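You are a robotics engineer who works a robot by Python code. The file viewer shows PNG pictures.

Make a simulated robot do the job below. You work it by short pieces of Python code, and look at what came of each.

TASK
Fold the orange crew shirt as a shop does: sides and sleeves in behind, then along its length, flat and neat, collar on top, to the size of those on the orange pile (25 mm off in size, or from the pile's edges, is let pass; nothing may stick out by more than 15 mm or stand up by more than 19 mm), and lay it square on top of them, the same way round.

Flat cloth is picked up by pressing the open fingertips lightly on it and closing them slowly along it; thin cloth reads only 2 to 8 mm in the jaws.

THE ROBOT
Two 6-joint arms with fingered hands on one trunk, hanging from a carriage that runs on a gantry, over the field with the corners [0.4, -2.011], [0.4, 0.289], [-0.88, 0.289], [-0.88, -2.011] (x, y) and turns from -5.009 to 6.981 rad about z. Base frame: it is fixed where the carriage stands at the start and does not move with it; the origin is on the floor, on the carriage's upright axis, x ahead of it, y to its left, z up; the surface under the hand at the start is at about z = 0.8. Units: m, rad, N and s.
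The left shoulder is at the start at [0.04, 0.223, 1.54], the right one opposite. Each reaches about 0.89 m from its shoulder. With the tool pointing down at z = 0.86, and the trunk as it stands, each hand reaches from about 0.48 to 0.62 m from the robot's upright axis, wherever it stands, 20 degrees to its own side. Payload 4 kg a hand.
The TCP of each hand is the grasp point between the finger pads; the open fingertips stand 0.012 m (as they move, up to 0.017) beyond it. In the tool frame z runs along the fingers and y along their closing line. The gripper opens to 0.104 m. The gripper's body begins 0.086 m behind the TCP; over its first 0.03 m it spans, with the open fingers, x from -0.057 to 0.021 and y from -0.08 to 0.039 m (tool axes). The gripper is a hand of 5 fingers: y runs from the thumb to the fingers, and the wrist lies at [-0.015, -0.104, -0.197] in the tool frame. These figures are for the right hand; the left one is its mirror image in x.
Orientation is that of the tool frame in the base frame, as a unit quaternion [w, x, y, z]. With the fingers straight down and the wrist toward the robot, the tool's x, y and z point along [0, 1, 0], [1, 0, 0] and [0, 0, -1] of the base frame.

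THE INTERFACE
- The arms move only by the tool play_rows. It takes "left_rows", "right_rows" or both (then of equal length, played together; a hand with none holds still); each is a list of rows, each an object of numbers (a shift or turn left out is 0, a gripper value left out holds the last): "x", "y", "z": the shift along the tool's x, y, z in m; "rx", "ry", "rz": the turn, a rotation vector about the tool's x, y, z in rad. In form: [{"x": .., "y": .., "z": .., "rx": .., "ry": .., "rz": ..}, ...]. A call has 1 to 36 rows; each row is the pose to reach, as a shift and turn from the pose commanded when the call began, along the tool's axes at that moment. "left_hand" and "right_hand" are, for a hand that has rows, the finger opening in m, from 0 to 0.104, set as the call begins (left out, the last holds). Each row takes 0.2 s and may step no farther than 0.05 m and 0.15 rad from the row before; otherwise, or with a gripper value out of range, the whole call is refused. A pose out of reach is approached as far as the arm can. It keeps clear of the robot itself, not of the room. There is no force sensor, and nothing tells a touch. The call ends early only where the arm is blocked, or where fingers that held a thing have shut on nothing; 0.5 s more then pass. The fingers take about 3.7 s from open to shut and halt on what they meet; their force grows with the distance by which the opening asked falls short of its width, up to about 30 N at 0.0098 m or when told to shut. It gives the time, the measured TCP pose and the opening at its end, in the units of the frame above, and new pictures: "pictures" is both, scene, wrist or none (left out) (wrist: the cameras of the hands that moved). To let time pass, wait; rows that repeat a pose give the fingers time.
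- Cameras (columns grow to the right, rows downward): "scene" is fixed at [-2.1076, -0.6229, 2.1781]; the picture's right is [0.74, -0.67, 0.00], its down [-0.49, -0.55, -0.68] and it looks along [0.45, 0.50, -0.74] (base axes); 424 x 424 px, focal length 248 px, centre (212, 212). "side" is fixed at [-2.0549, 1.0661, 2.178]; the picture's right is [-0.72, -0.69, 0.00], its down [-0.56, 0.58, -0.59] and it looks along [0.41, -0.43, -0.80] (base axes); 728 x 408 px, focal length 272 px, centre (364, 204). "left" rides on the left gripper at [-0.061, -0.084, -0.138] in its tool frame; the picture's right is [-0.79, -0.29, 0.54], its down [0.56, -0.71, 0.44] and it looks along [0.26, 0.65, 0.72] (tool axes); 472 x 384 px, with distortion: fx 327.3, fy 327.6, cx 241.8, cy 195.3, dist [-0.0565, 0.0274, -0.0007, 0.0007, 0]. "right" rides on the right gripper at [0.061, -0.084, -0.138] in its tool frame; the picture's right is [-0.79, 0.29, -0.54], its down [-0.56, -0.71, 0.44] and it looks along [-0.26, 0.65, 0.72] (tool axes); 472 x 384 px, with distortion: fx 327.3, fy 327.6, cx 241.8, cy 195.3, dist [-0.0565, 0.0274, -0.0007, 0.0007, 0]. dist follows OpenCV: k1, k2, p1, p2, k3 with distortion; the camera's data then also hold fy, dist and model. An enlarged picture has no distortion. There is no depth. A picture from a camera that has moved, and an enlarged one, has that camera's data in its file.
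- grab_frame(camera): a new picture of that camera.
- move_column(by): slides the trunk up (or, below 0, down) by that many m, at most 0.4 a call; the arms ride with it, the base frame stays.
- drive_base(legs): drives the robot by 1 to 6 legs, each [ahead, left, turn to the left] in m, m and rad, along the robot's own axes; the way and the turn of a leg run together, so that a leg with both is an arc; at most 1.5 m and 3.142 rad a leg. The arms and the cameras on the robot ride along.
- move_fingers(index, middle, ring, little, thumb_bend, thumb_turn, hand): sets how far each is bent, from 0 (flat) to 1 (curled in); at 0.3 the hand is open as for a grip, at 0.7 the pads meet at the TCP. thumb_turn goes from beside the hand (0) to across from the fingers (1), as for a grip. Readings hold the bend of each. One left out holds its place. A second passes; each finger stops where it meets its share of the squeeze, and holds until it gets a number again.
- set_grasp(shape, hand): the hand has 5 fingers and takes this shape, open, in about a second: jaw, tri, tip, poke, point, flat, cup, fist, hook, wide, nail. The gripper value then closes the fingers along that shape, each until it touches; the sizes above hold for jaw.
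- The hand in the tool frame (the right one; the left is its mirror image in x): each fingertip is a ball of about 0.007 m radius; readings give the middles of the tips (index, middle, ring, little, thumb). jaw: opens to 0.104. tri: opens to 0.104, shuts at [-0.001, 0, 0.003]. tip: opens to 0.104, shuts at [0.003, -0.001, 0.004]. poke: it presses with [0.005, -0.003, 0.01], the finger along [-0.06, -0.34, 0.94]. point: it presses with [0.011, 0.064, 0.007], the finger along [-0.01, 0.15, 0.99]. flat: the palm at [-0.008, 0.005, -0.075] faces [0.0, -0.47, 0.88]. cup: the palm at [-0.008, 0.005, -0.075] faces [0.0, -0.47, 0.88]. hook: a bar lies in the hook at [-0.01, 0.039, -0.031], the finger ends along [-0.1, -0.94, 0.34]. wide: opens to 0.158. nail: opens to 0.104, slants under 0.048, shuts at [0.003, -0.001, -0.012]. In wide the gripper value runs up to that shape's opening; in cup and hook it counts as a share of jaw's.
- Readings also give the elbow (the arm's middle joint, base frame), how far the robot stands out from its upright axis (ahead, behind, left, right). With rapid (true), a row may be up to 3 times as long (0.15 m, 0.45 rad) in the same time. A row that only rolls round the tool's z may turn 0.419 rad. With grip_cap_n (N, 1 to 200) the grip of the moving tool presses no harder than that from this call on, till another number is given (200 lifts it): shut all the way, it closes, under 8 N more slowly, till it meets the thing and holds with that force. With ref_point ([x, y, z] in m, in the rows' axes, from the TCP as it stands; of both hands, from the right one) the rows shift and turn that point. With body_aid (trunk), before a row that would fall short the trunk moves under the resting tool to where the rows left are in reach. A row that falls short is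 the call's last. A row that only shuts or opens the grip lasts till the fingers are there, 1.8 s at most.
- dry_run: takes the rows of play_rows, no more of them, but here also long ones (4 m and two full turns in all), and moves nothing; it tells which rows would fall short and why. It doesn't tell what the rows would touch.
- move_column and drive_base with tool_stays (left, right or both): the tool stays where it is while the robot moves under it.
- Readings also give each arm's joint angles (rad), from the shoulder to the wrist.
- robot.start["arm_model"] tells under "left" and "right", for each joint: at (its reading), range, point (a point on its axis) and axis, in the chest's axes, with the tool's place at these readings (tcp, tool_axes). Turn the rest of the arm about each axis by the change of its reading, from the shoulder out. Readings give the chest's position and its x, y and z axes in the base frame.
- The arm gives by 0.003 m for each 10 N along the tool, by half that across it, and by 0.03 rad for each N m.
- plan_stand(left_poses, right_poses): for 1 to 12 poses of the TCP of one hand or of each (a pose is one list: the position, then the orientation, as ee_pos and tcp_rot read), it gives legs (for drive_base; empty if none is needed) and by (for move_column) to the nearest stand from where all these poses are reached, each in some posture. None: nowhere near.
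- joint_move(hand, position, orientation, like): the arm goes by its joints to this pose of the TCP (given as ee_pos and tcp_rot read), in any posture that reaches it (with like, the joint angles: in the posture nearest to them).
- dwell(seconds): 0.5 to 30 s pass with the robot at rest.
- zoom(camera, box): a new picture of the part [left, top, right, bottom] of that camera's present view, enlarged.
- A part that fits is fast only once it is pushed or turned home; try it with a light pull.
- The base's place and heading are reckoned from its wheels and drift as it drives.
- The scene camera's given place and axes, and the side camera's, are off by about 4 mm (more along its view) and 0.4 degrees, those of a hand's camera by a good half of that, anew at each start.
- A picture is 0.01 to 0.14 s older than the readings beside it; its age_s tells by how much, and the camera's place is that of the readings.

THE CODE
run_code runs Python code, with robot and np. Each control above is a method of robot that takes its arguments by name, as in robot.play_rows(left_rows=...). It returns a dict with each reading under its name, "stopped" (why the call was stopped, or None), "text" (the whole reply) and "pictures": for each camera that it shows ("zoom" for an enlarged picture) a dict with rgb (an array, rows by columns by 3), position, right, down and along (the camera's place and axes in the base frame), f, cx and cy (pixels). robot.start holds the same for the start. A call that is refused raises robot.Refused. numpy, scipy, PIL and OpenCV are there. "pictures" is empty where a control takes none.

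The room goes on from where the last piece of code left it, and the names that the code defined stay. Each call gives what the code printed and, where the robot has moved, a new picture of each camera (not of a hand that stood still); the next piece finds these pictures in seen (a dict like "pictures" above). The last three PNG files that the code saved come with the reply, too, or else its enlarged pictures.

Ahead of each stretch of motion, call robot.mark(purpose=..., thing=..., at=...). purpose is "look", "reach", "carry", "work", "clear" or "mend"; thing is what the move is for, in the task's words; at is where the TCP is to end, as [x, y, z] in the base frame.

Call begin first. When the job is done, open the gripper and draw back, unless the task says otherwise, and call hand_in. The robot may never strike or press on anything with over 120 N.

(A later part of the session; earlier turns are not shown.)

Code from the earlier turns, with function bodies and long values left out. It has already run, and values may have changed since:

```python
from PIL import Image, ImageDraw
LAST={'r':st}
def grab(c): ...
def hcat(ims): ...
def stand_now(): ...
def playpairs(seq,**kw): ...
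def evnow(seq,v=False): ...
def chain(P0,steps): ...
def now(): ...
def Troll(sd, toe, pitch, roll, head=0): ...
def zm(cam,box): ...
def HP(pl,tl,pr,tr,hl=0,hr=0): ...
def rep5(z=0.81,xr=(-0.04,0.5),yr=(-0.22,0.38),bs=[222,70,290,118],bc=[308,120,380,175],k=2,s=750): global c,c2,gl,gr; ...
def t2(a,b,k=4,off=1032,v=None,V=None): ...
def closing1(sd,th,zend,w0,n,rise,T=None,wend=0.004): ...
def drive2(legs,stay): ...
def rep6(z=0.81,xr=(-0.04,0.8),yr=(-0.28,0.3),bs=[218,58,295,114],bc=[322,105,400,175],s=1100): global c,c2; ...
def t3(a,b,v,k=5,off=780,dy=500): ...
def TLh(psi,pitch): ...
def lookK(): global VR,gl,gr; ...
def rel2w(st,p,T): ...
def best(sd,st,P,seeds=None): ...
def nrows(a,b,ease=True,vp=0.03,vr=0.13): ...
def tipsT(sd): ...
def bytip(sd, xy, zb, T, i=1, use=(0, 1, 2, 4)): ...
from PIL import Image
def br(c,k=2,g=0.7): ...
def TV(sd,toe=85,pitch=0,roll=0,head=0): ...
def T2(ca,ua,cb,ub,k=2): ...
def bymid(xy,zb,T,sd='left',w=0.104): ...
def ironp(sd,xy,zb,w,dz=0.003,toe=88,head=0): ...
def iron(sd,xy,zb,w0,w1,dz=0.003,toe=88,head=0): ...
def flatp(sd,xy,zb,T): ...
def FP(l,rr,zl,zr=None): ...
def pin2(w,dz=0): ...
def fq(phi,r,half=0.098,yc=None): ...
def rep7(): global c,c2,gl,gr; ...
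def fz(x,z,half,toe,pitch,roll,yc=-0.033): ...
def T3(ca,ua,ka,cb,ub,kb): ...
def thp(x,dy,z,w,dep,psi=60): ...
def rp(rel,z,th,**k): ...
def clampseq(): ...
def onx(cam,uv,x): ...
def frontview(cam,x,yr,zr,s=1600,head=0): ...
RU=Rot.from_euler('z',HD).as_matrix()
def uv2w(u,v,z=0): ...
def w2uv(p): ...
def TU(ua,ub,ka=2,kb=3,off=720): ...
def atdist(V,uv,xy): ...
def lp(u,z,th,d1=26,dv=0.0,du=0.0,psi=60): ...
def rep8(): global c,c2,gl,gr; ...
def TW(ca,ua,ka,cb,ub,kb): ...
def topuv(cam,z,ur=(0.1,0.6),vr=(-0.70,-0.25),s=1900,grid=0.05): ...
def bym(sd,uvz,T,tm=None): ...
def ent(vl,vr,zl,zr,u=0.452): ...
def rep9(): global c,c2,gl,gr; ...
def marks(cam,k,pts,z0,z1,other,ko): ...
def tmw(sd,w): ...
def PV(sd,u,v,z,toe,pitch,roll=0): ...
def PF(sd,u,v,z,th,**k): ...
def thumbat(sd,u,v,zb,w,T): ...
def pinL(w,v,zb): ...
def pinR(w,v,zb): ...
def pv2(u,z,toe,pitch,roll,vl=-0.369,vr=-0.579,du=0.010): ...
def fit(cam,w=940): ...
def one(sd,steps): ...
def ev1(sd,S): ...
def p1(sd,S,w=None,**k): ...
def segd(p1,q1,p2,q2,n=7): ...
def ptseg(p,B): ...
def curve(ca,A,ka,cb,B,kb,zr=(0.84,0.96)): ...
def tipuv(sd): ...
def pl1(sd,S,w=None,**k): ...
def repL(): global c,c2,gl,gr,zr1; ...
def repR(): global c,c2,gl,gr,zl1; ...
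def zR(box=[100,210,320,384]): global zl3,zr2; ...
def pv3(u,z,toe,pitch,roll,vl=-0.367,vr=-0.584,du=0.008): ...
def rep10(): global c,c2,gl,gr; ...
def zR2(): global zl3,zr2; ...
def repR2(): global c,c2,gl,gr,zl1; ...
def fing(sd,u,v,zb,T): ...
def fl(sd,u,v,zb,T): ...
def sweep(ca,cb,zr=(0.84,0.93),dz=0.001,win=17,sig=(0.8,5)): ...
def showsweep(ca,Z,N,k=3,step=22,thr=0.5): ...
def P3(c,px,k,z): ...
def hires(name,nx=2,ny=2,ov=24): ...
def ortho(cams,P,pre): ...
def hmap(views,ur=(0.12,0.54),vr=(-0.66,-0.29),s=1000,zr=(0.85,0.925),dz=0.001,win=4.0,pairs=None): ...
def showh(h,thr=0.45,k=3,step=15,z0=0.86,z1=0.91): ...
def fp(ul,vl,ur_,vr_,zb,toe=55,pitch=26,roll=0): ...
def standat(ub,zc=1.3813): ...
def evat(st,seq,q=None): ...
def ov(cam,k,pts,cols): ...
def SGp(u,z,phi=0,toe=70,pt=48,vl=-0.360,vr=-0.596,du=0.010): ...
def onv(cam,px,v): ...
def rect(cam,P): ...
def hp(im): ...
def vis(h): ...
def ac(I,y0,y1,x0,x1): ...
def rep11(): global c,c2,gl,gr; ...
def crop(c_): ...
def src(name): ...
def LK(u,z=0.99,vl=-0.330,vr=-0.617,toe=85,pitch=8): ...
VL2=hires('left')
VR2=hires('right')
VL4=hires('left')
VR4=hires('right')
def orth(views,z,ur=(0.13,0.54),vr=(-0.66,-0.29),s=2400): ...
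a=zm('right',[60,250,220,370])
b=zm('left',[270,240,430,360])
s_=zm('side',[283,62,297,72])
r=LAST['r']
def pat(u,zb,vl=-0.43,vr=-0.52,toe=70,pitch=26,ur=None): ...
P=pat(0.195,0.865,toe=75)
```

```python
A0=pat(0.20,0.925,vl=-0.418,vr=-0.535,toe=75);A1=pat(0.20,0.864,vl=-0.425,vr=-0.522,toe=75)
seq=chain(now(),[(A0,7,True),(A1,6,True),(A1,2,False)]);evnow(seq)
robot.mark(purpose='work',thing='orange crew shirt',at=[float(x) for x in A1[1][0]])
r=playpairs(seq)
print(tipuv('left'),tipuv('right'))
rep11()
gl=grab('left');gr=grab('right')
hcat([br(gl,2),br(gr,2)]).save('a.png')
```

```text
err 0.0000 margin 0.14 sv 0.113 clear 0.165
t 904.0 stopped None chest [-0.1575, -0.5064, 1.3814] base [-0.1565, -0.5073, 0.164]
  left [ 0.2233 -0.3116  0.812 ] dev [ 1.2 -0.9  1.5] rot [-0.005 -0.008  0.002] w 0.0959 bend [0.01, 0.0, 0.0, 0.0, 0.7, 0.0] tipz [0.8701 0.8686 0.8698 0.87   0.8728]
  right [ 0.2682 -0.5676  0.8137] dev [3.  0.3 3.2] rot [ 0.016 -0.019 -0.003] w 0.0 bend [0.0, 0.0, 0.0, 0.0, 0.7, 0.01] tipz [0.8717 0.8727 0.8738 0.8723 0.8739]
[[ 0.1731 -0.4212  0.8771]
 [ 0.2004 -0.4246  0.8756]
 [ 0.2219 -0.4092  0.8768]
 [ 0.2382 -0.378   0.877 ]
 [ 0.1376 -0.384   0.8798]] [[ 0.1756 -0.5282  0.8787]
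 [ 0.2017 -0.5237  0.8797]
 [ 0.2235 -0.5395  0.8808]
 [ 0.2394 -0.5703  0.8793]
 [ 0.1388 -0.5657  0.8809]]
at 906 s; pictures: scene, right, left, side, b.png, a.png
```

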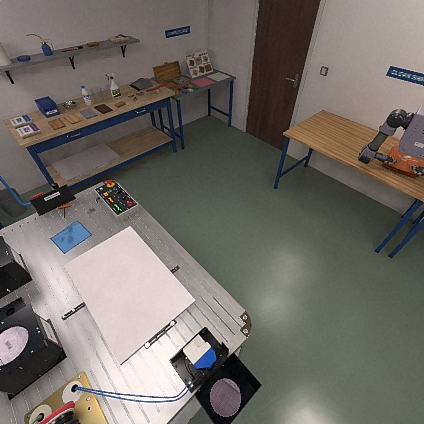

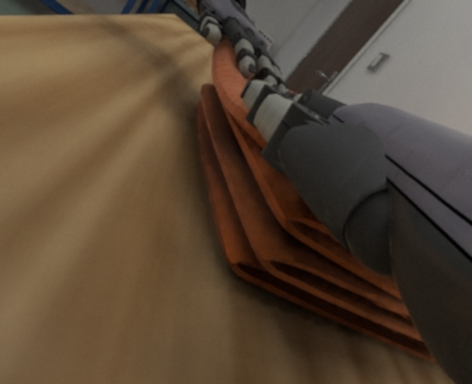

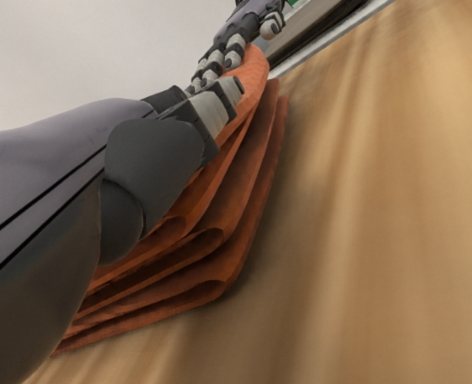

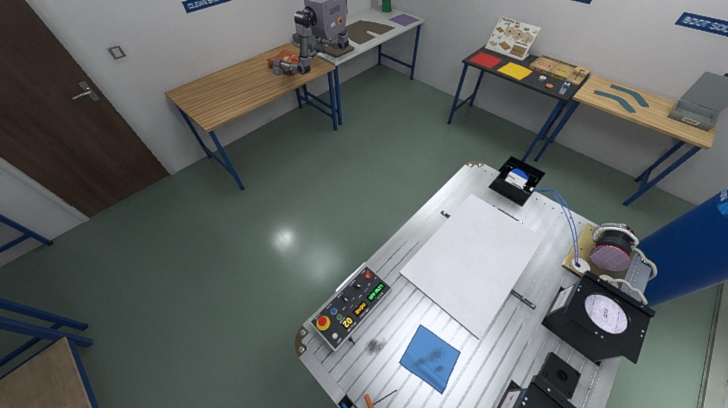

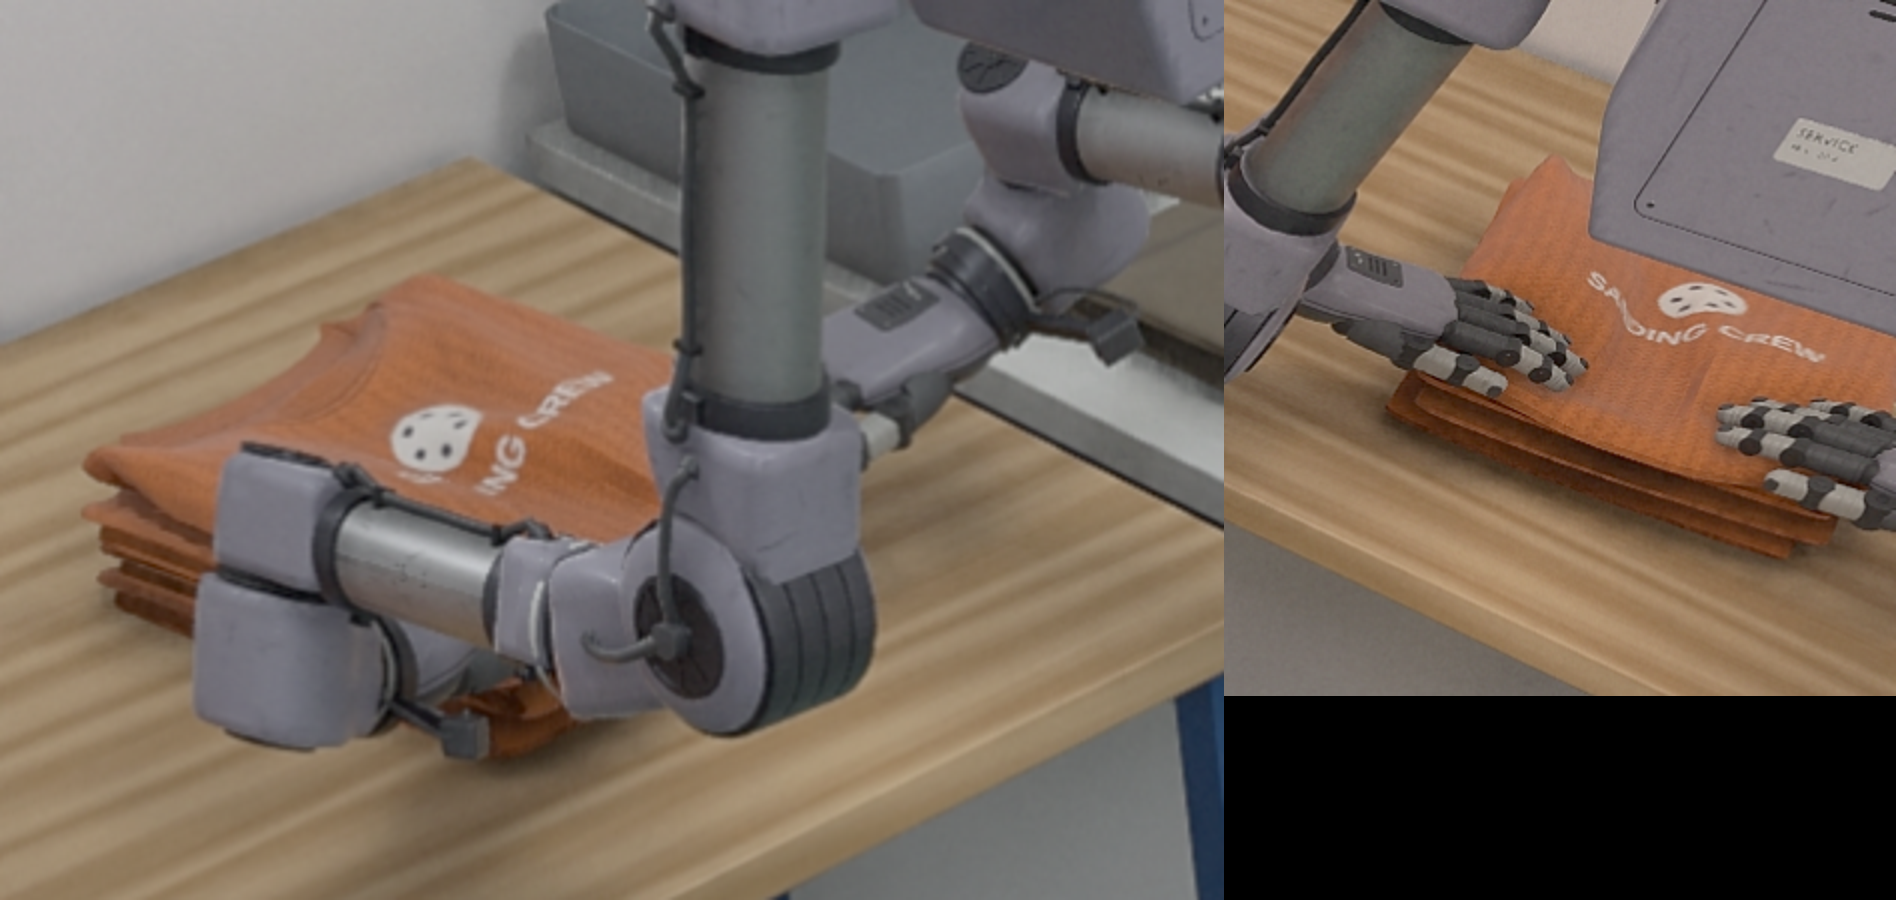

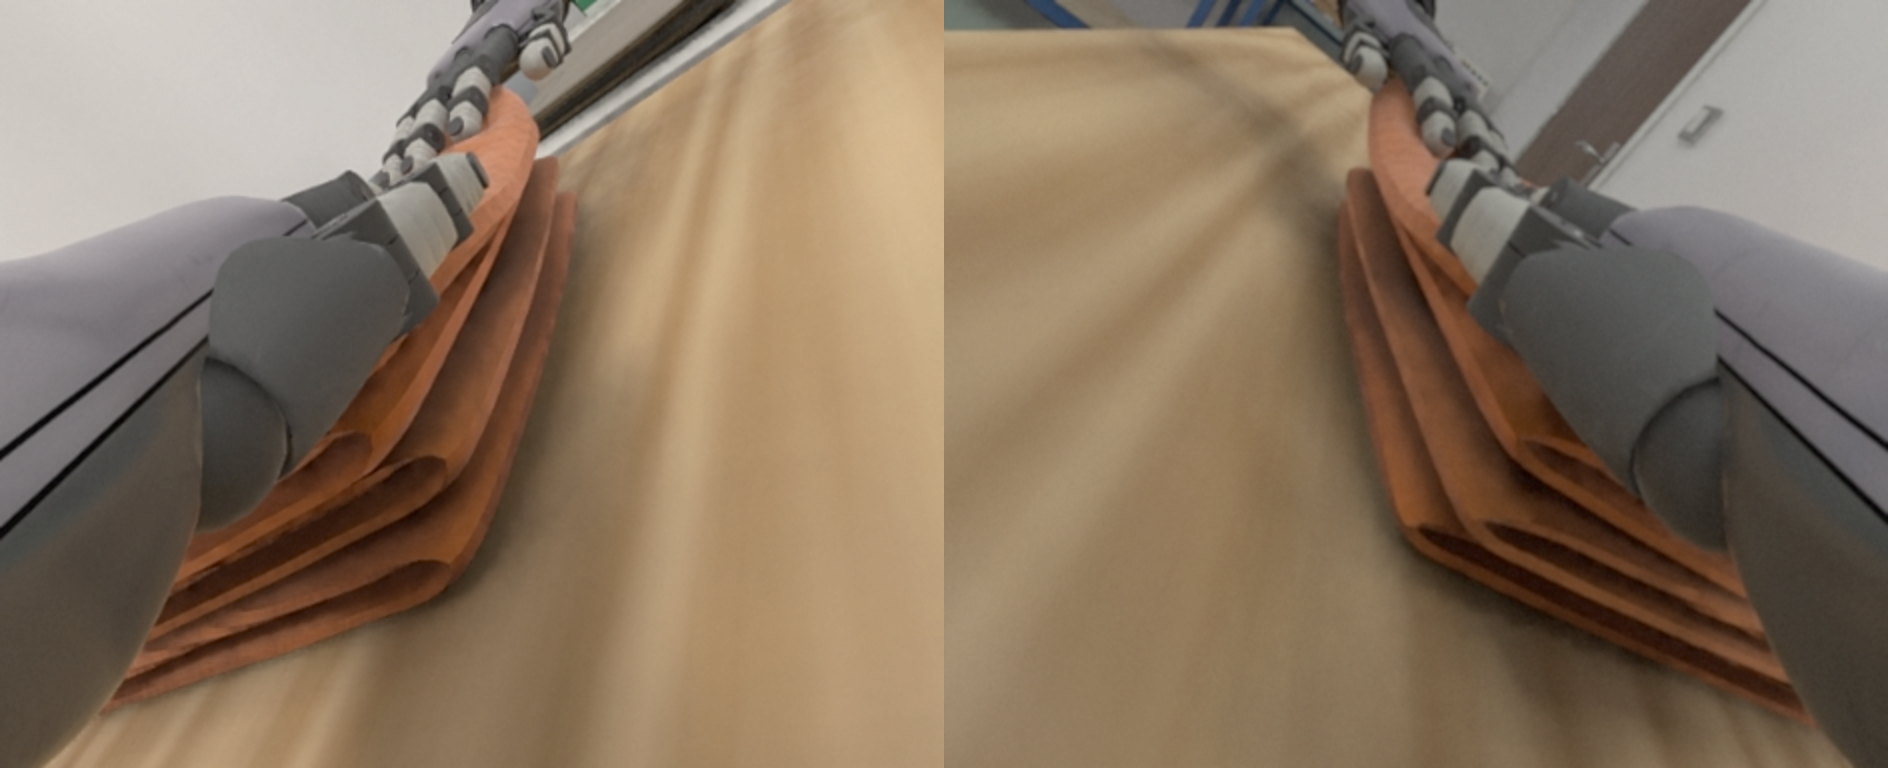

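```python
A2=pat(0.20,0.858,vl=-0.425,vr=-0.522,toe=75)
U0=pat(0.20,0.915,vl=-0.425,vr=-0.522,toe=75)
B0=pat(0.275,0.92,vl=-0.420,vr=-0.530,toe=70);B1=pat(0.275,0.861,vl=-0.425,vr=-0.522,toe=70)
seq=chain(now(),[(A2,2,False),(A2,2,False),(U0,4,True),(B0,3,True),(B1,5,True),(B1,2,False)]);evnow(seq)
r=playpairs(seq)
rep11()
gl=grab('left');gr=grab('right')
hcat([br(gl,2),br(gr,2)]).save('a.png')
```

```text
err 0.0001 margin 0.30 sv 0.098 clear 0.161
t 909.9 stopped None chest [-0.1575, -0.5063, 1.3814] base [-0.1566, -0.5073, 0.164]
  left [ 0.2908 -0.3037  0.8099] dev [ 1.1 -1.1  2.4] rot [-0.01  -0.005 -0.004] w 0.0959 bend [0.0, 0.0, 0.0, 0.0, 0.32, 0.0] tipz [0.8683 0.869  0.8689 0.8699 0.871 ]
  right [ 0.334  -0.5527  0.8116] dev [2.3 0.9 4.1] rot [ 0.018 -0.005  0.002] w 0.0 bend [0.0, 0.0, 0.0, 0.0, 0.7, 0.0] tipz [0.8712 0.8705 0.8702 0.8714 0.8726]
at 912 s; pictures: scene, right, left, side, b.png, a.png
```

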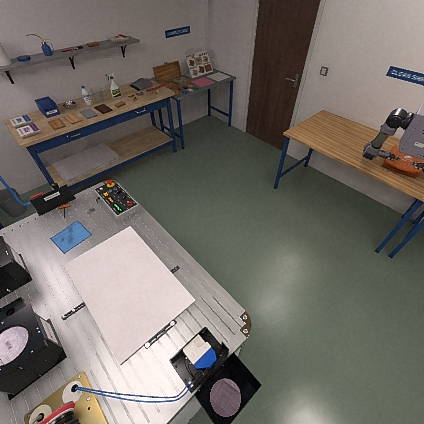

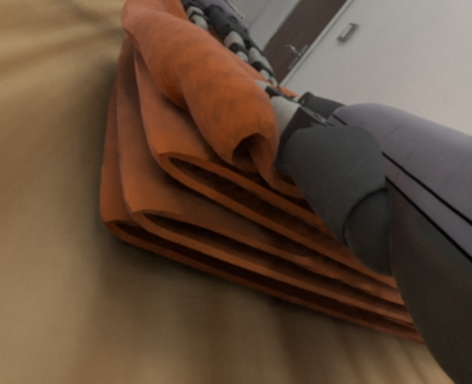

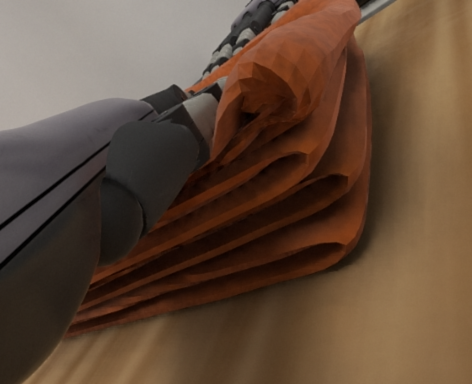

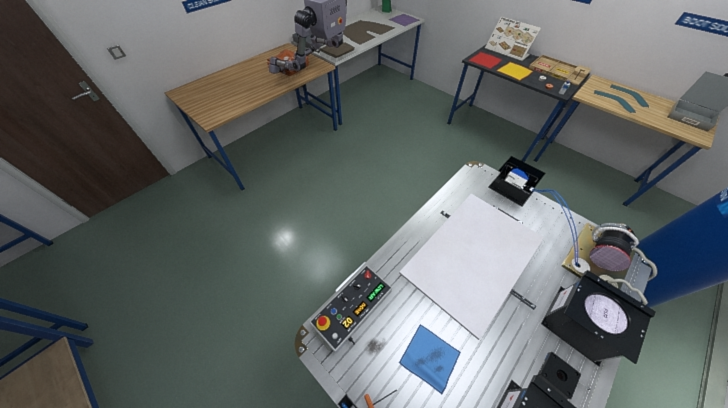

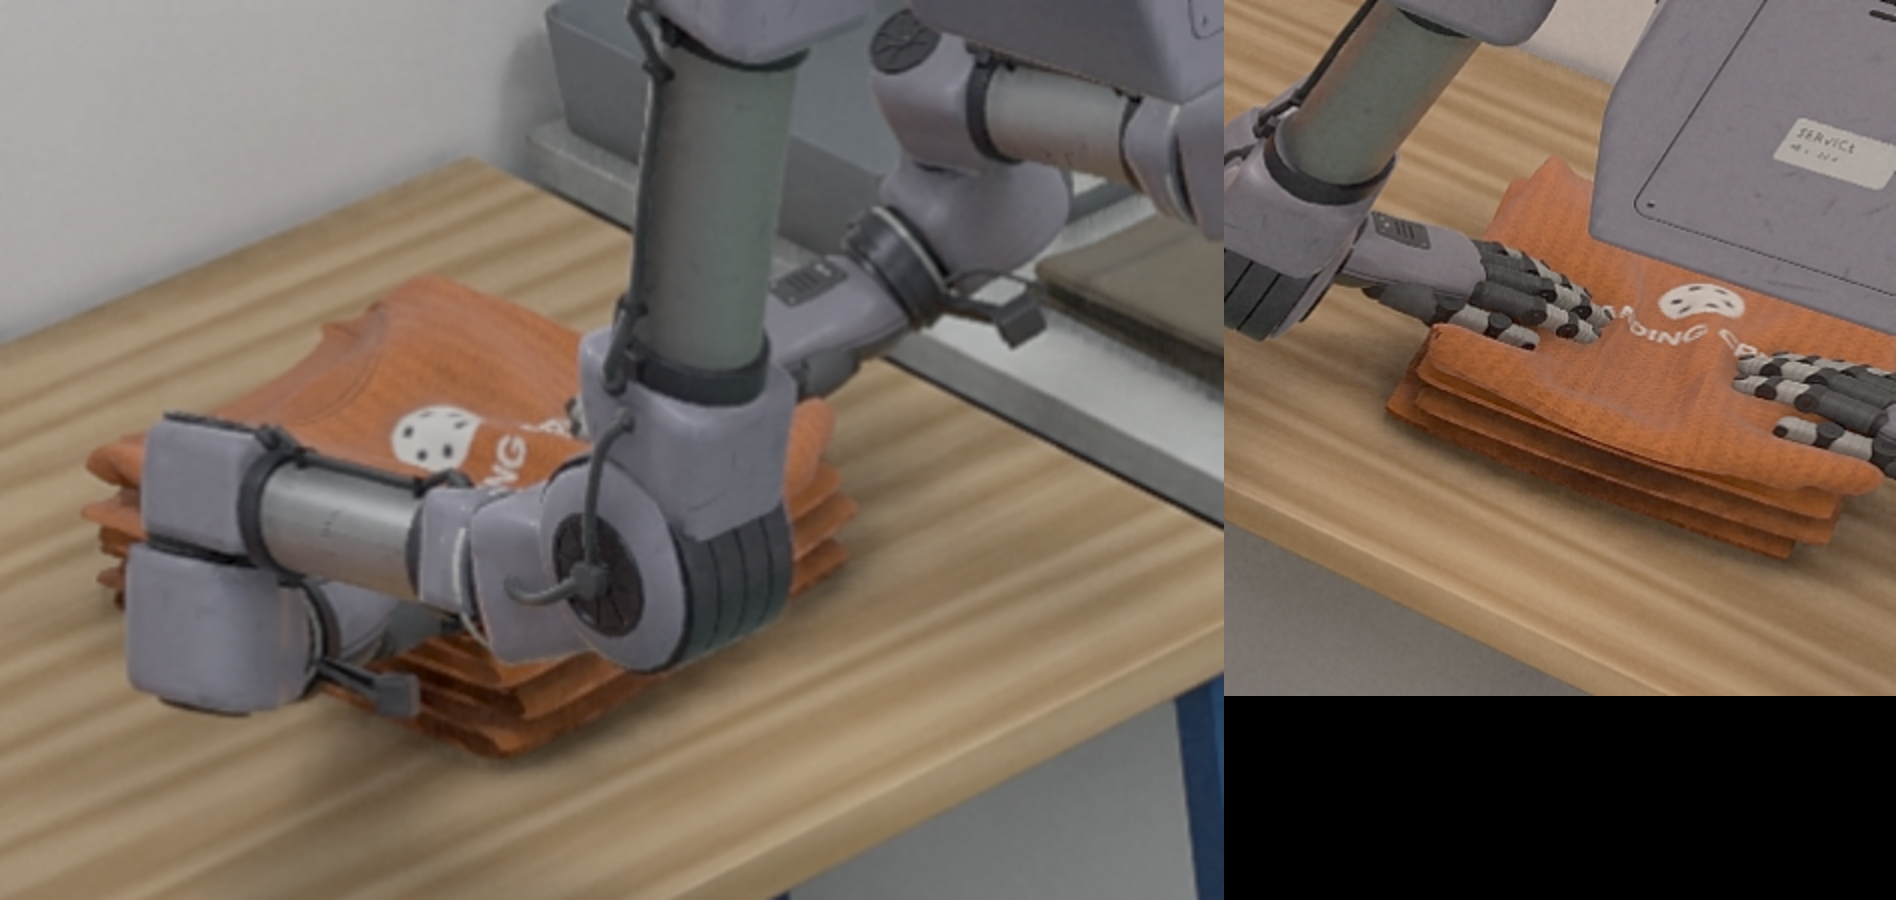

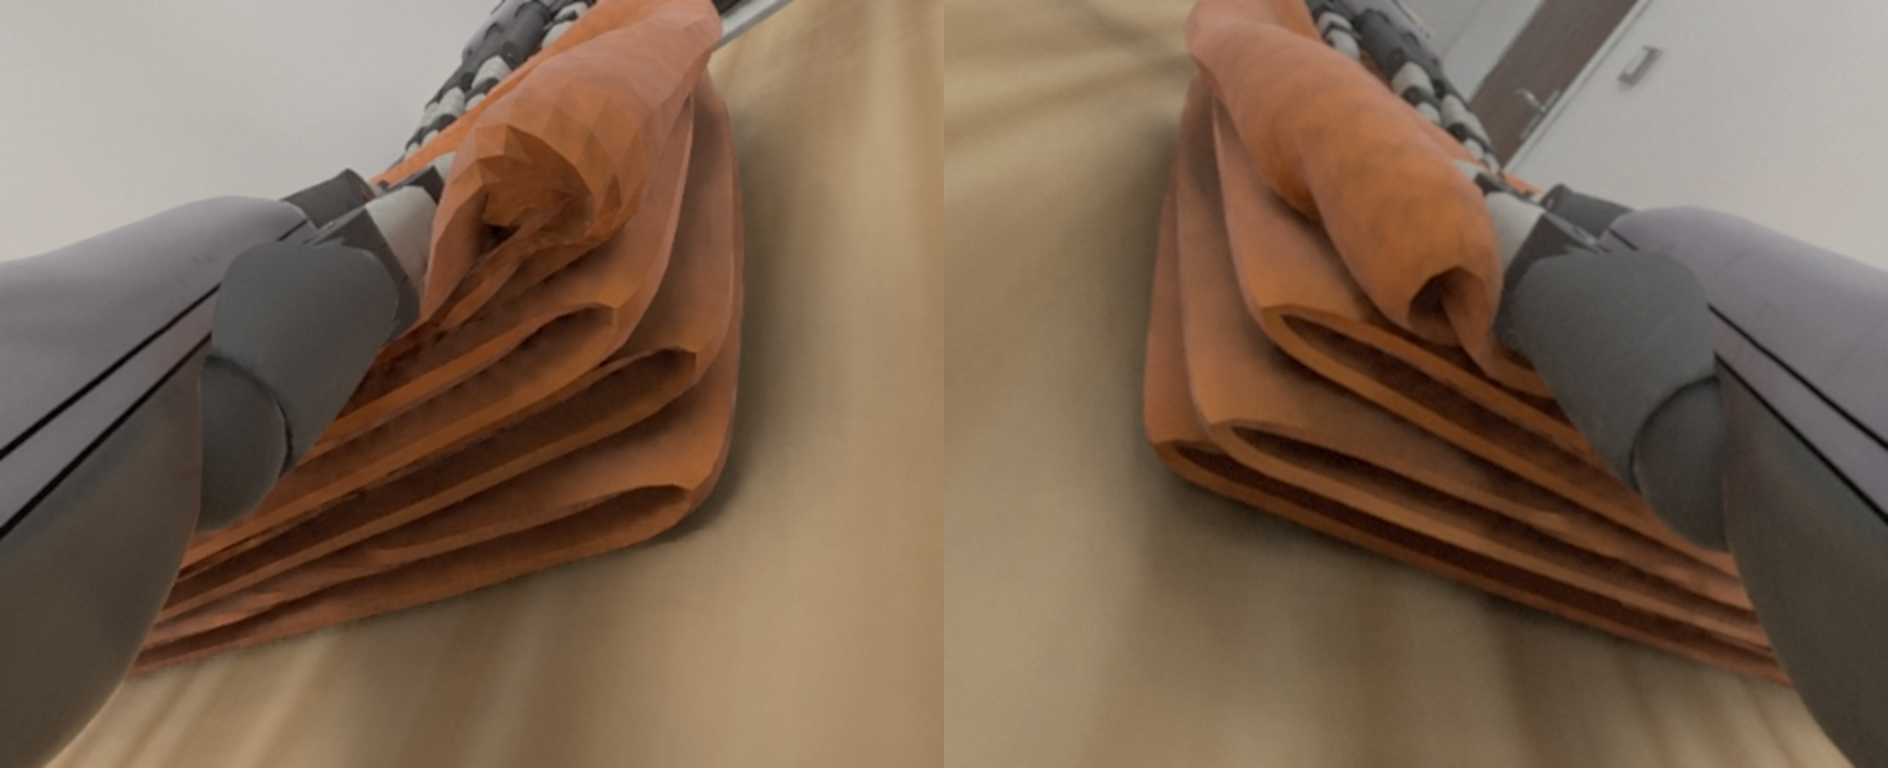

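```python
U1=pat(0.275,0.915,vl=-0.425,vr=-0.522,toe=70)
C0=pat(0.35,0.92,vl=-0.420,vr=-0.527,toe=62);C1=pat(0.35,0.861,vl=-0.425,vr=-0.522,toe=62);U2=pat(0.35,0.925,vl=-0.425,vr=-0.522,toe=62)
K3=LK(0.28);K4=LK(0.225)
seq=chain(now(),[(U1,4,True),(C0,3,True),(C1,5,True),(C1,2,False),(U2,4,True),(K3,7,True)]);evnow(seq)
r=playpairs(seq)
VL3=hires('left');VR3=hires('right')
robot.mark(purpose='look',thing='orange crew shirt',at=[float(x) for x in K4[1][0]])
r=playpairs(chain(now(),[(K4,3,True)]))
VL4=hires('left');VR4=hires('right')
h2=hmap([VL3,VL4,VR3,VR4],(0.13,0.54),(-0.66,-0.29),zr=(0.85,0.94),pairs=[(0,1),(2,3)])
showh(h2,z0=0.86,z1=0.93).save('b.png')
hcat([orth(VL4,0.885),orth(VR4,0.885)]).save('a.png')
```

```text
err 0.0000 margin 0.14 sv 0.081 clear 0.152
t 918.0 stopped None chest [-0.158, -0.5062, 1.3814] base [-0.1565, -0.5073, 0.164]
  left [ 0.3304 -0.279   0.9901] dev [-0.2  0.3  0.1] rot [-0.002  0.004  0.002] w 0.0 bend [0.01, 0.0, 0.0, 0.02, 0.7, 0.01] tipz [1.0172 1.0173 1.0202 1.0255 1.0377]
  right [ 0.3784 -0.5612  0.9902] dev [0.4 1.1 0.2] rot [ 0.005 -0.003 -0.005] w 0.0959 bend [0.0, 0.0, 0.0, 0.03, 0.32, 0.0] tipz [1.0202 1.0174 1.0207 1.0259 1.0384]
t 919.0 stopped None chest [-0.1578, -0.5062, 1.3814] base [-0.1565, -0.5072, 0.164]
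  left [ 0.2762 -0.2883  0.9902] dev [-0.2  0.   0.2] rot [-0.004  0.001  0.004] w 0.0 bend [0.01, 0.0, 0.0, 0.02, 0.7, 0.01] tipz [1.0175 1.0177 1.0206 1.0259 1.0379]
  right [ 0.3245 -0.5706  0.9902] dev [0.8 0.8 0.2] rot [ 0.005 -0.005 -0.005] w 0.0959 bend [0.0, 0.0, 0.0, 0.03, 0.32, 0.0] tipz [1.0202 1.0174 1.0207 1.026  1.0383]
at 919 s; pictures: scene, right, left, side, b.png, a.png
```

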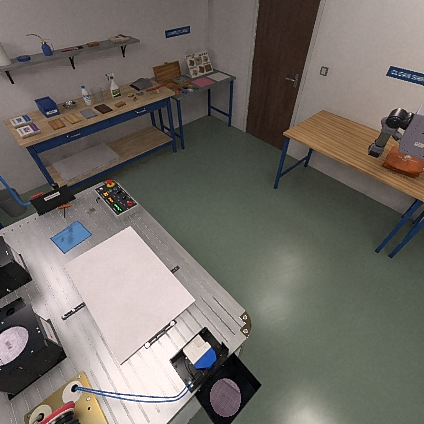

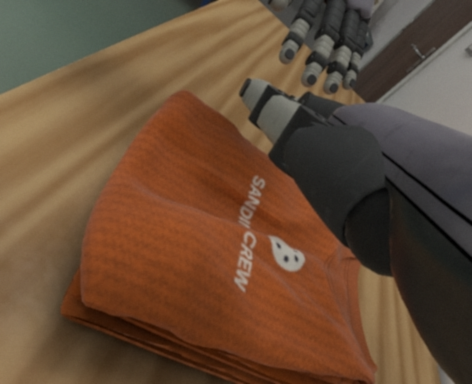

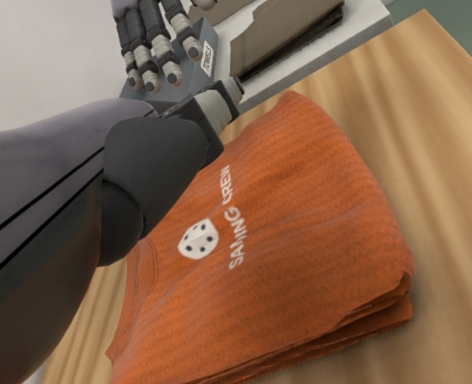

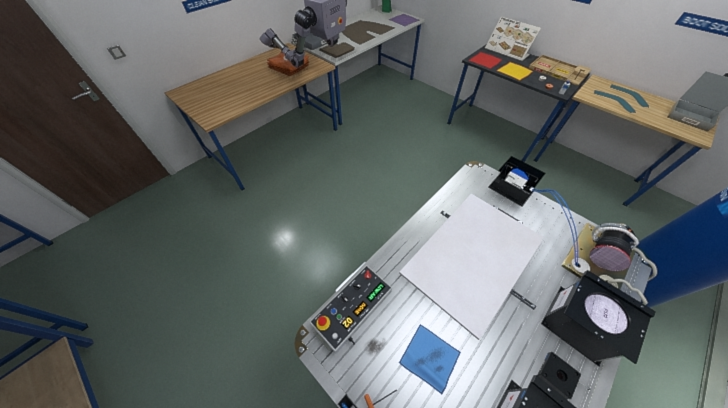

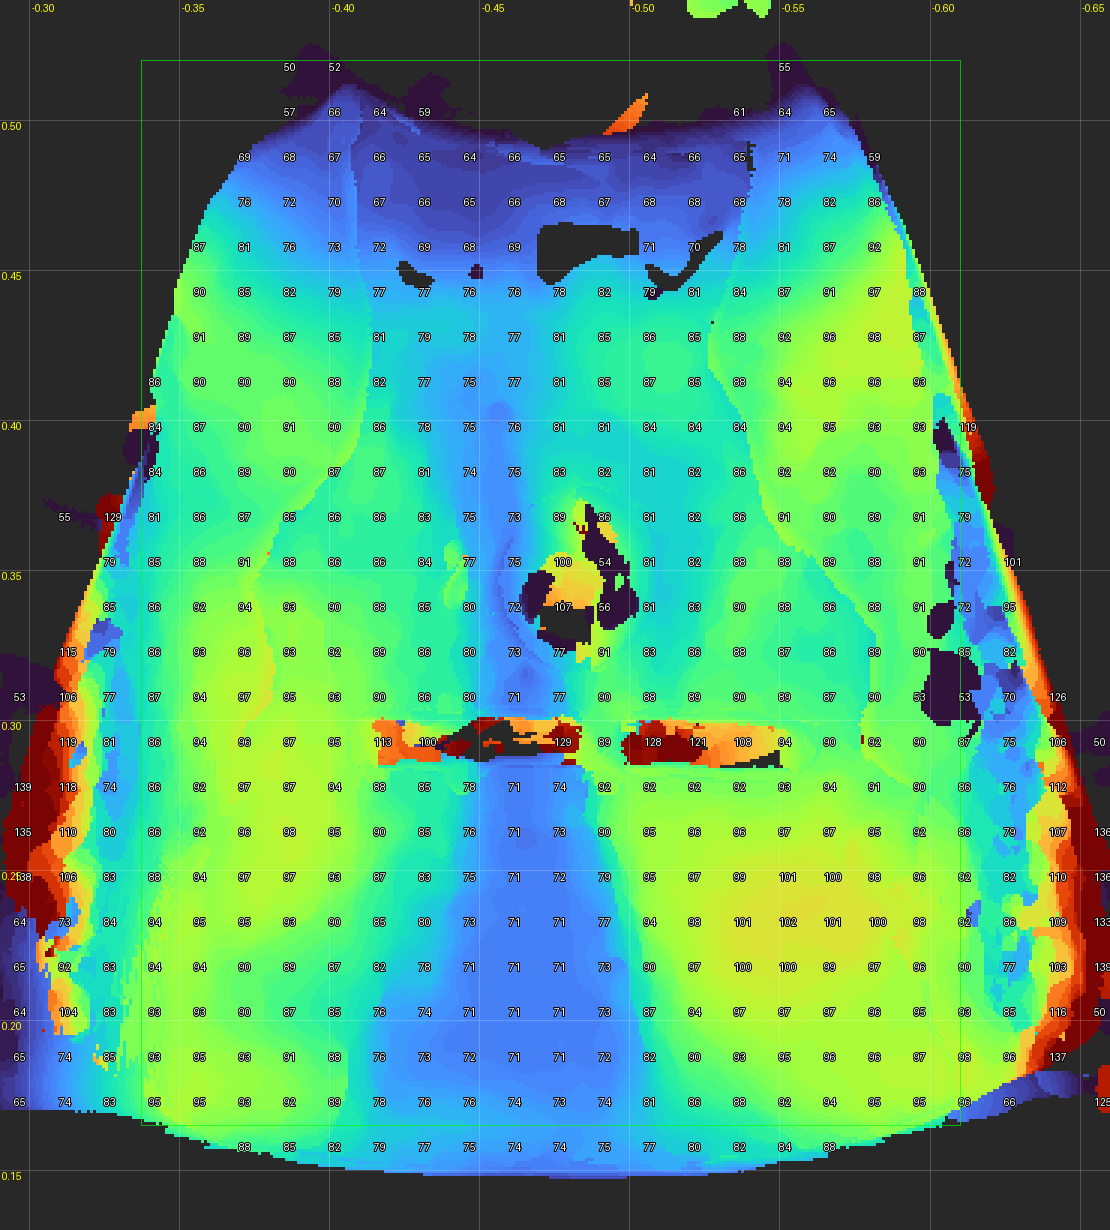

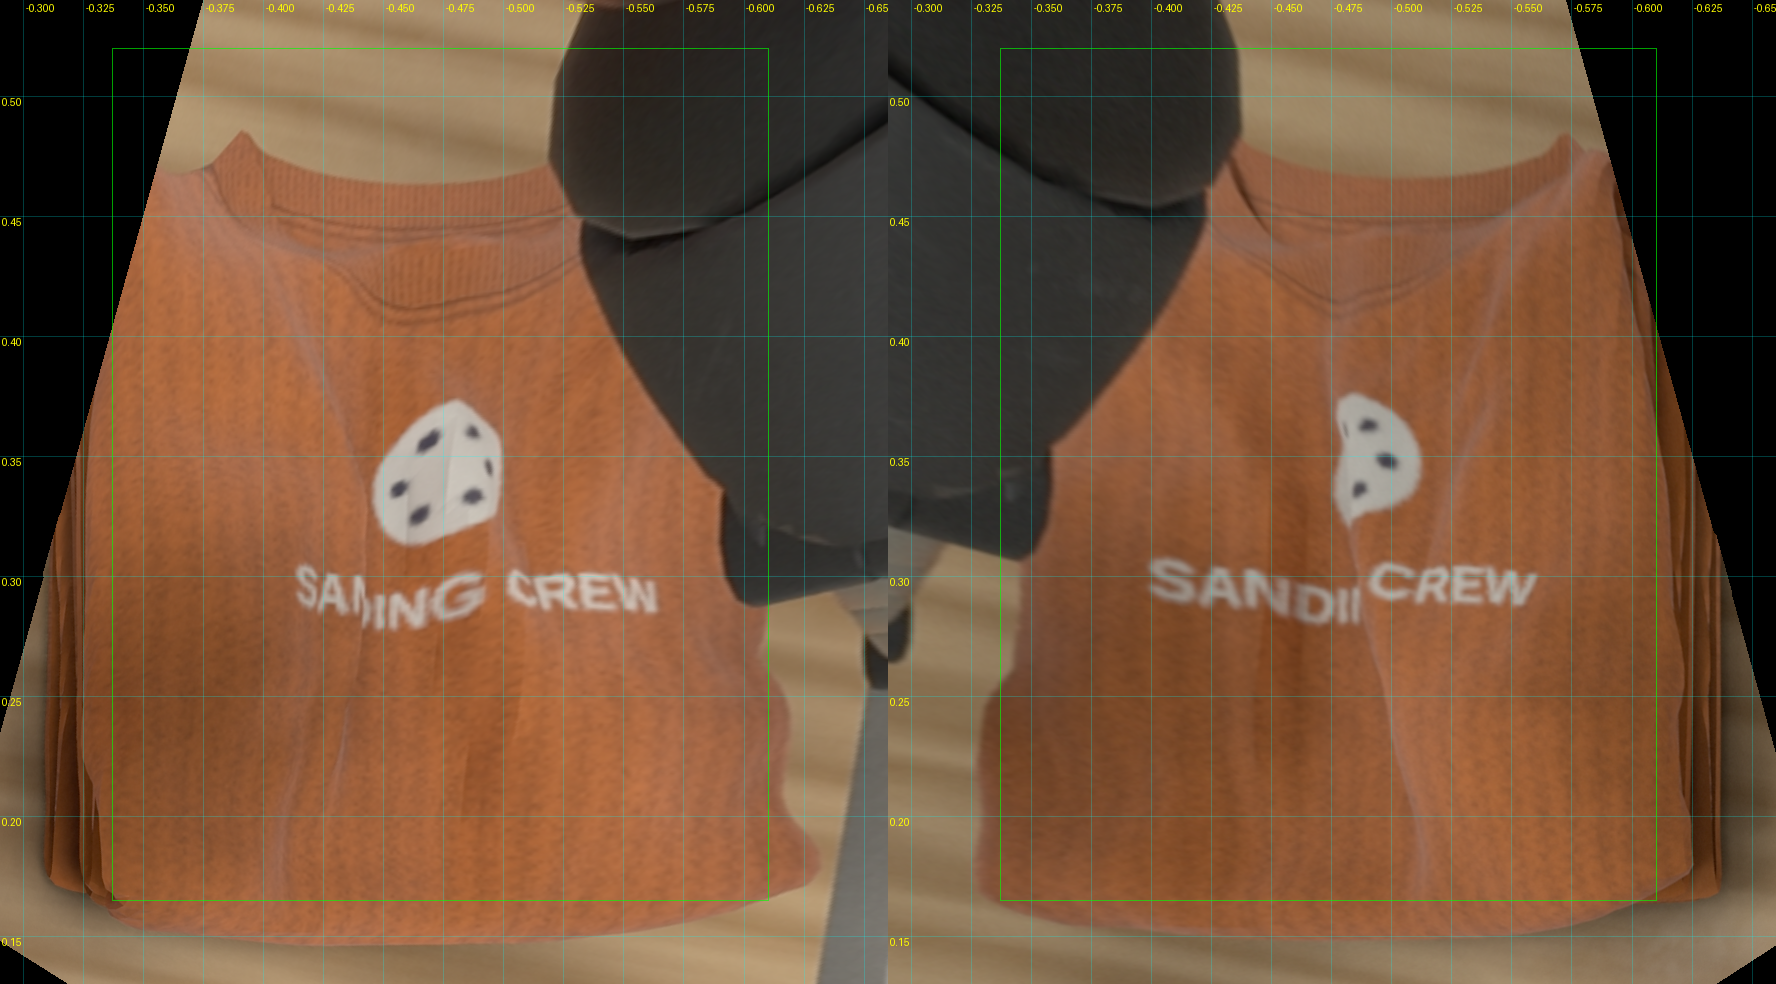

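```python
def tipsJ(sd,w):
    o=np.array([[0.011,0.058,0.003],[-0.01,0.059,0.004],[-0.031,0.059,0],[-0.055,0.055,-0.018],[0,-0.06,0.002]])
    s=np.array([[0.006,0.007,0.004],[-0.01,0.007,0.004],[-0.026,0.008,0],[-0.045,0.009,-0.012],[0,-0.008,0.003]])
    t=s+(o-s)*w/0.104;t[:,2]+=0.005*np.sin(np.pi*w/0.104)
    return t*[1 if sd=='right' else -1,1,1]
def bymid(sd,u,v,zb,w,T):
    W=tipsJ(sd,w)@T.T;p=uv2w(u,v,0);m=W[1]
    return (np.array([p[0]-m[0],p[1]-m[1],zb+0.007-W[:3,2].min()]),T)
def SQ(u,vl,vr,zb,toe=88,pitch=10,roll=0,w=0.04,ur=None):
    return (bymid('left',u,vl,zb,w,Troll('left',toe,pitch,roll,9.5)),bymid('right',u if ur is None else ur,vr,zb,w,Troll('right',toe,pitch,roll,9.5)))
for ub in (-0.239,-0.28):
  for pitch in (5,10,15):
    seq=chain([LK(0.225+ub+0.239)[0],LK(0.225+ub+0.239)[1]],[(SQ(0.20,-0.305,-0.648,0.862,pitch=pitch),6,False),(SQ(0.20,-0.342,-0.608,0.862,pitch=pitch),3,False),(SQ(0.32,-0.342,-0.608,0.862,pitch=pitch),5,False)])
    print(ub,pitch,end=' ');evat(standat(ub),seq)
P=SQ(0.20,-0.342,-0.608,0.862)
for sd,(p,T) in zip(('left','right'),P):print(np.array([w2uv(t) for t in p+tipsJ(sd,0.04)@T.T]).round(3))
```

```text
-0.239 5 err 0.0000 margin 0.12 sv 0.091 clear 0.193
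-0.239 10 err 0.0000 margin 0.13 sv 0.083 clear 0.194
-0.239 15 err 0.0001 margin 0.14 sv 0.073 clear 0.194
-0.28 5 err 0.0000 margin 0.12 sv 0.052 clear 0.193
-0.28 10 err 0.0001 margin 0.13 sv 0.039 clear 0.194
-0.28 15 err 0.0001 margin 0.15 sv 0.015 clear 0.194
[[ 0.182 -0.342  0.869]
 [ 0.2   -0.342  0.869]
 [ 0.218 -0.341  0.873]
 [ 0.239 -0.337  0.887]
 [ 0.188 -0.288  0.861]]
[[ 0.182 -0.608  0.869]
 [ 0.2   -0.608  0.869]
 [ 0.218 -0.609  0.873]
 [ 0.239 -0.613  0.887]
 [ 0.188 -0.662  0.861]]
at 919 s; pictures: none, as the robot has not moved
```

```python
S0=SQ(0.197,-0.303,-0.650,0.925);S1=SQ(0.197,-0.305,-0.648,0.862);S2=SQ(0.197,-0.340,-0.606,0.862)
seq=chain(now(),[(S0,9,True),(S1,5,True)]);evnow(seq)
robot.mark(purpose='work',thing='orange crew shirt',at=[float(x) for x in S2[1][0]])
for sd in('left','right'):
    r=robot.set_grasp(shape='jaw',hand=sd);LAST['r']=r
r=playpairs(seq,lh=0.04,rh=0.04)
print(tipuv('left'),tipuv('right'))
gl=grab('left');gr=grab('right')
hcat([br(gl,2),br(gr,2)]).save('a.png')
```

```text
err 0.0001 margin 0.10 sv 0.117 clear 0.184
t 924.1 stopped None chest [-0.1579, -0.5062, 1.3814] base [-0.1566, -0.5073, 0.164]
  left [ 0.2294 -0.2436  0.873 ] dev [ 0.2 -0.8  0.1] rot [-0.002 -0.003  0.003] w 0.0391 bend [0.55, 0.55, 0.55, 0.55, 0.55, 1.0] tipz [0.8671 0.8671 0.8712 0.8832 0.8582]
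  right [ 0.2957 -0.6343  0.8725] dev [ 0.7  1.5 -0.4] rot [ 0.006 -0.005 -0.005] w 0.04 bend [0.55, 0.55, 0.55, 0.55, 0.55, 1.0] tipz [0.8653 0.8661 0.8706 0.8822 0.858 ]
[[ 0.1786 -0.306   0.8741]
 [ 0.1968 -0.3056  0.8741]
 [ 0.215  -0.3044  0.8782]
 [ 0.2353 -0.3024  0.8902]
 [ 0.1851 -0.2512  0.8652]] [[ 0.1807 -0.646   0.8723]
 [ 0.1979 -0.6479  0.8731]
 [ 0.216  -0.6492  0.8776]
 [ 0.2364 -0.6507  0.8892]
 [ 0.1853 -0.7011  0.865 ]]
at 924 s; pictures: scene, right, left, side, a.png
```

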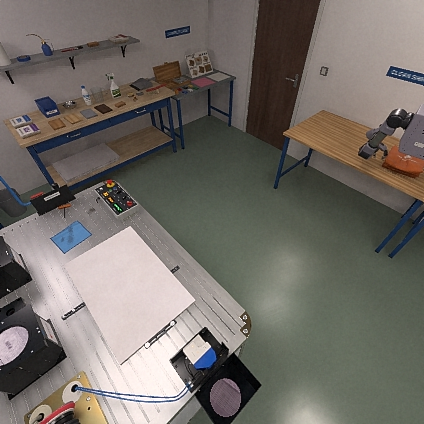

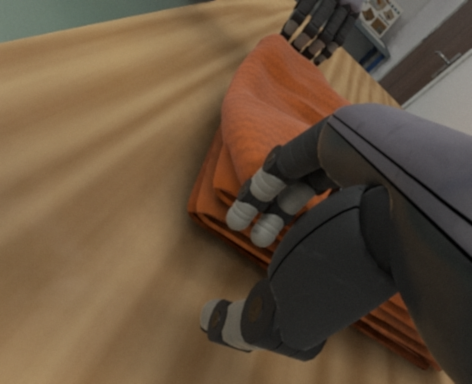

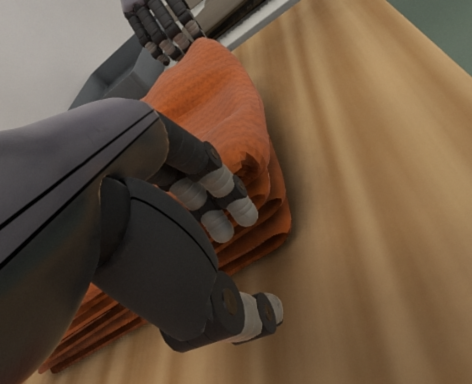

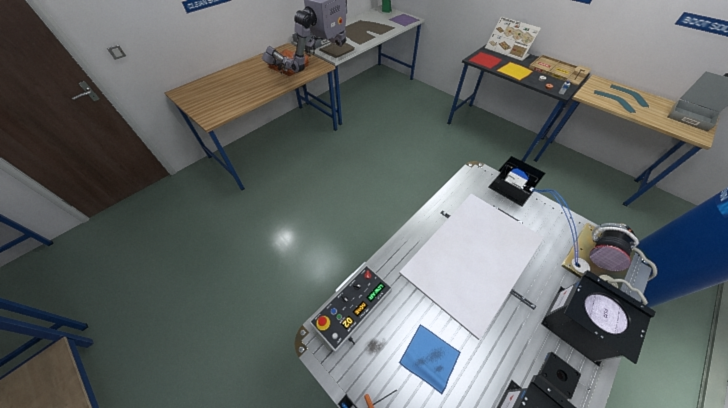

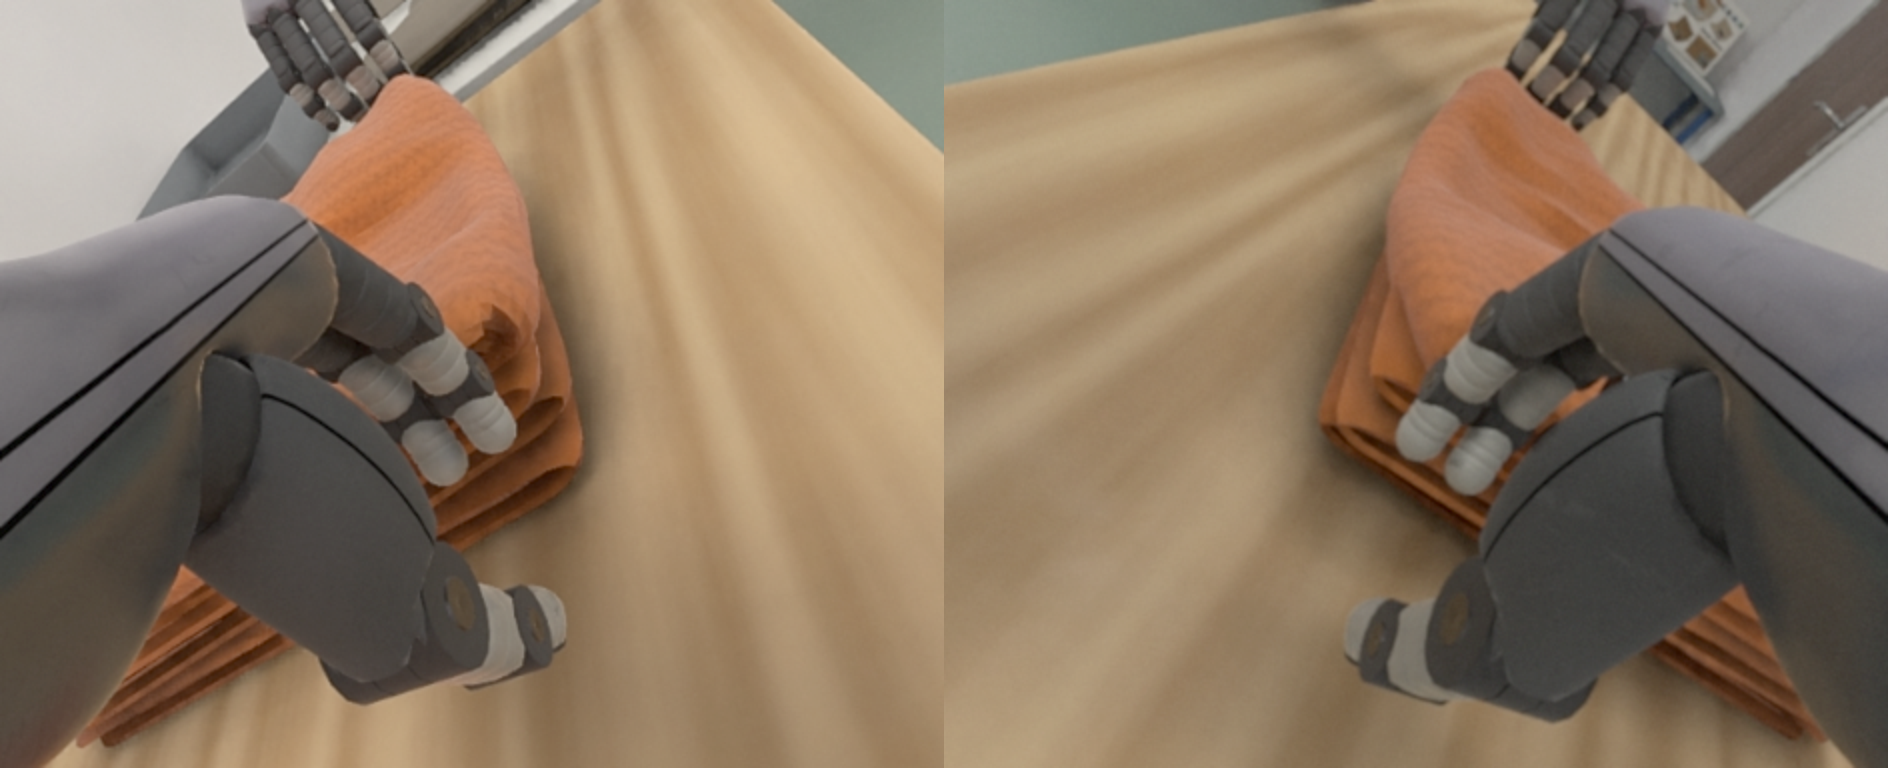

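```python
gl0,gr0=gl,gr
S1b=SQ(0.197,-0.312,-0.641,0.858);S2=SQ(0.197,-0.338,-0.608,0.858)
seq=chain(now(),[(S1b,1,False),(S2,5,True)]);evnow(seq)
r=playpairs(seq)
print(tipuv('left'),tipuv('right'))
gl=grab('left');gr=grab('right')
hcat([br(gl,2),br(gr,2)]).save('a.png');rep11()
```

```text
err 0.0001 margin 0.29 sv 0.136 clear 0.213
t 925.7 stopped None chest [-0.1579, -0.5063, 1.3814] base [-0.1566, -0.5073, 0.164]
  left [ 0.2349 -0.2762  0.8688] dev [ 0.2 -0.9 -0.1] rot [-0.002 -0.003  0.003] w 0.0391 bend [0.55, 0.55, 0.55, 0.55, 0.55, 1.0] tipz [0.8629 0.8629 0.867  0.879  0.854 ]
  right [ 0.2891 -0.5952  0.8685] dev [ 0.7  1.1 -0.4] rot [ 0.004 -0.005 -0.005] w 0.04 bend [0.55, 0.55, 0.55, 0.55, 0.55, 1.0] tipz [0.8612 0.862  0.8665 0.8782 0.854 ]
[[ 0.1786 -0.339   0.8699]
 [ 0.1968 -0.3387  0.8699]
 [ 0.2151 -0.3374  0.874 ]
 [ 0.2353 -0.3355  0.886 ]
 [ 0.1851 -0.2842  0.861 ]] [[ 0.1806 -0.6064  0.8682]
 [ 0.1979 -0.6082  0.869 ]
 [ 0.2159 -0.6095  0.8735]
 [ 0.2364 -0.611   0.8852]
 [ 0.1853 -0.6615  0.861 ]]
at 926 s; pictures: scene, right, left, side, a.png, b.png
```

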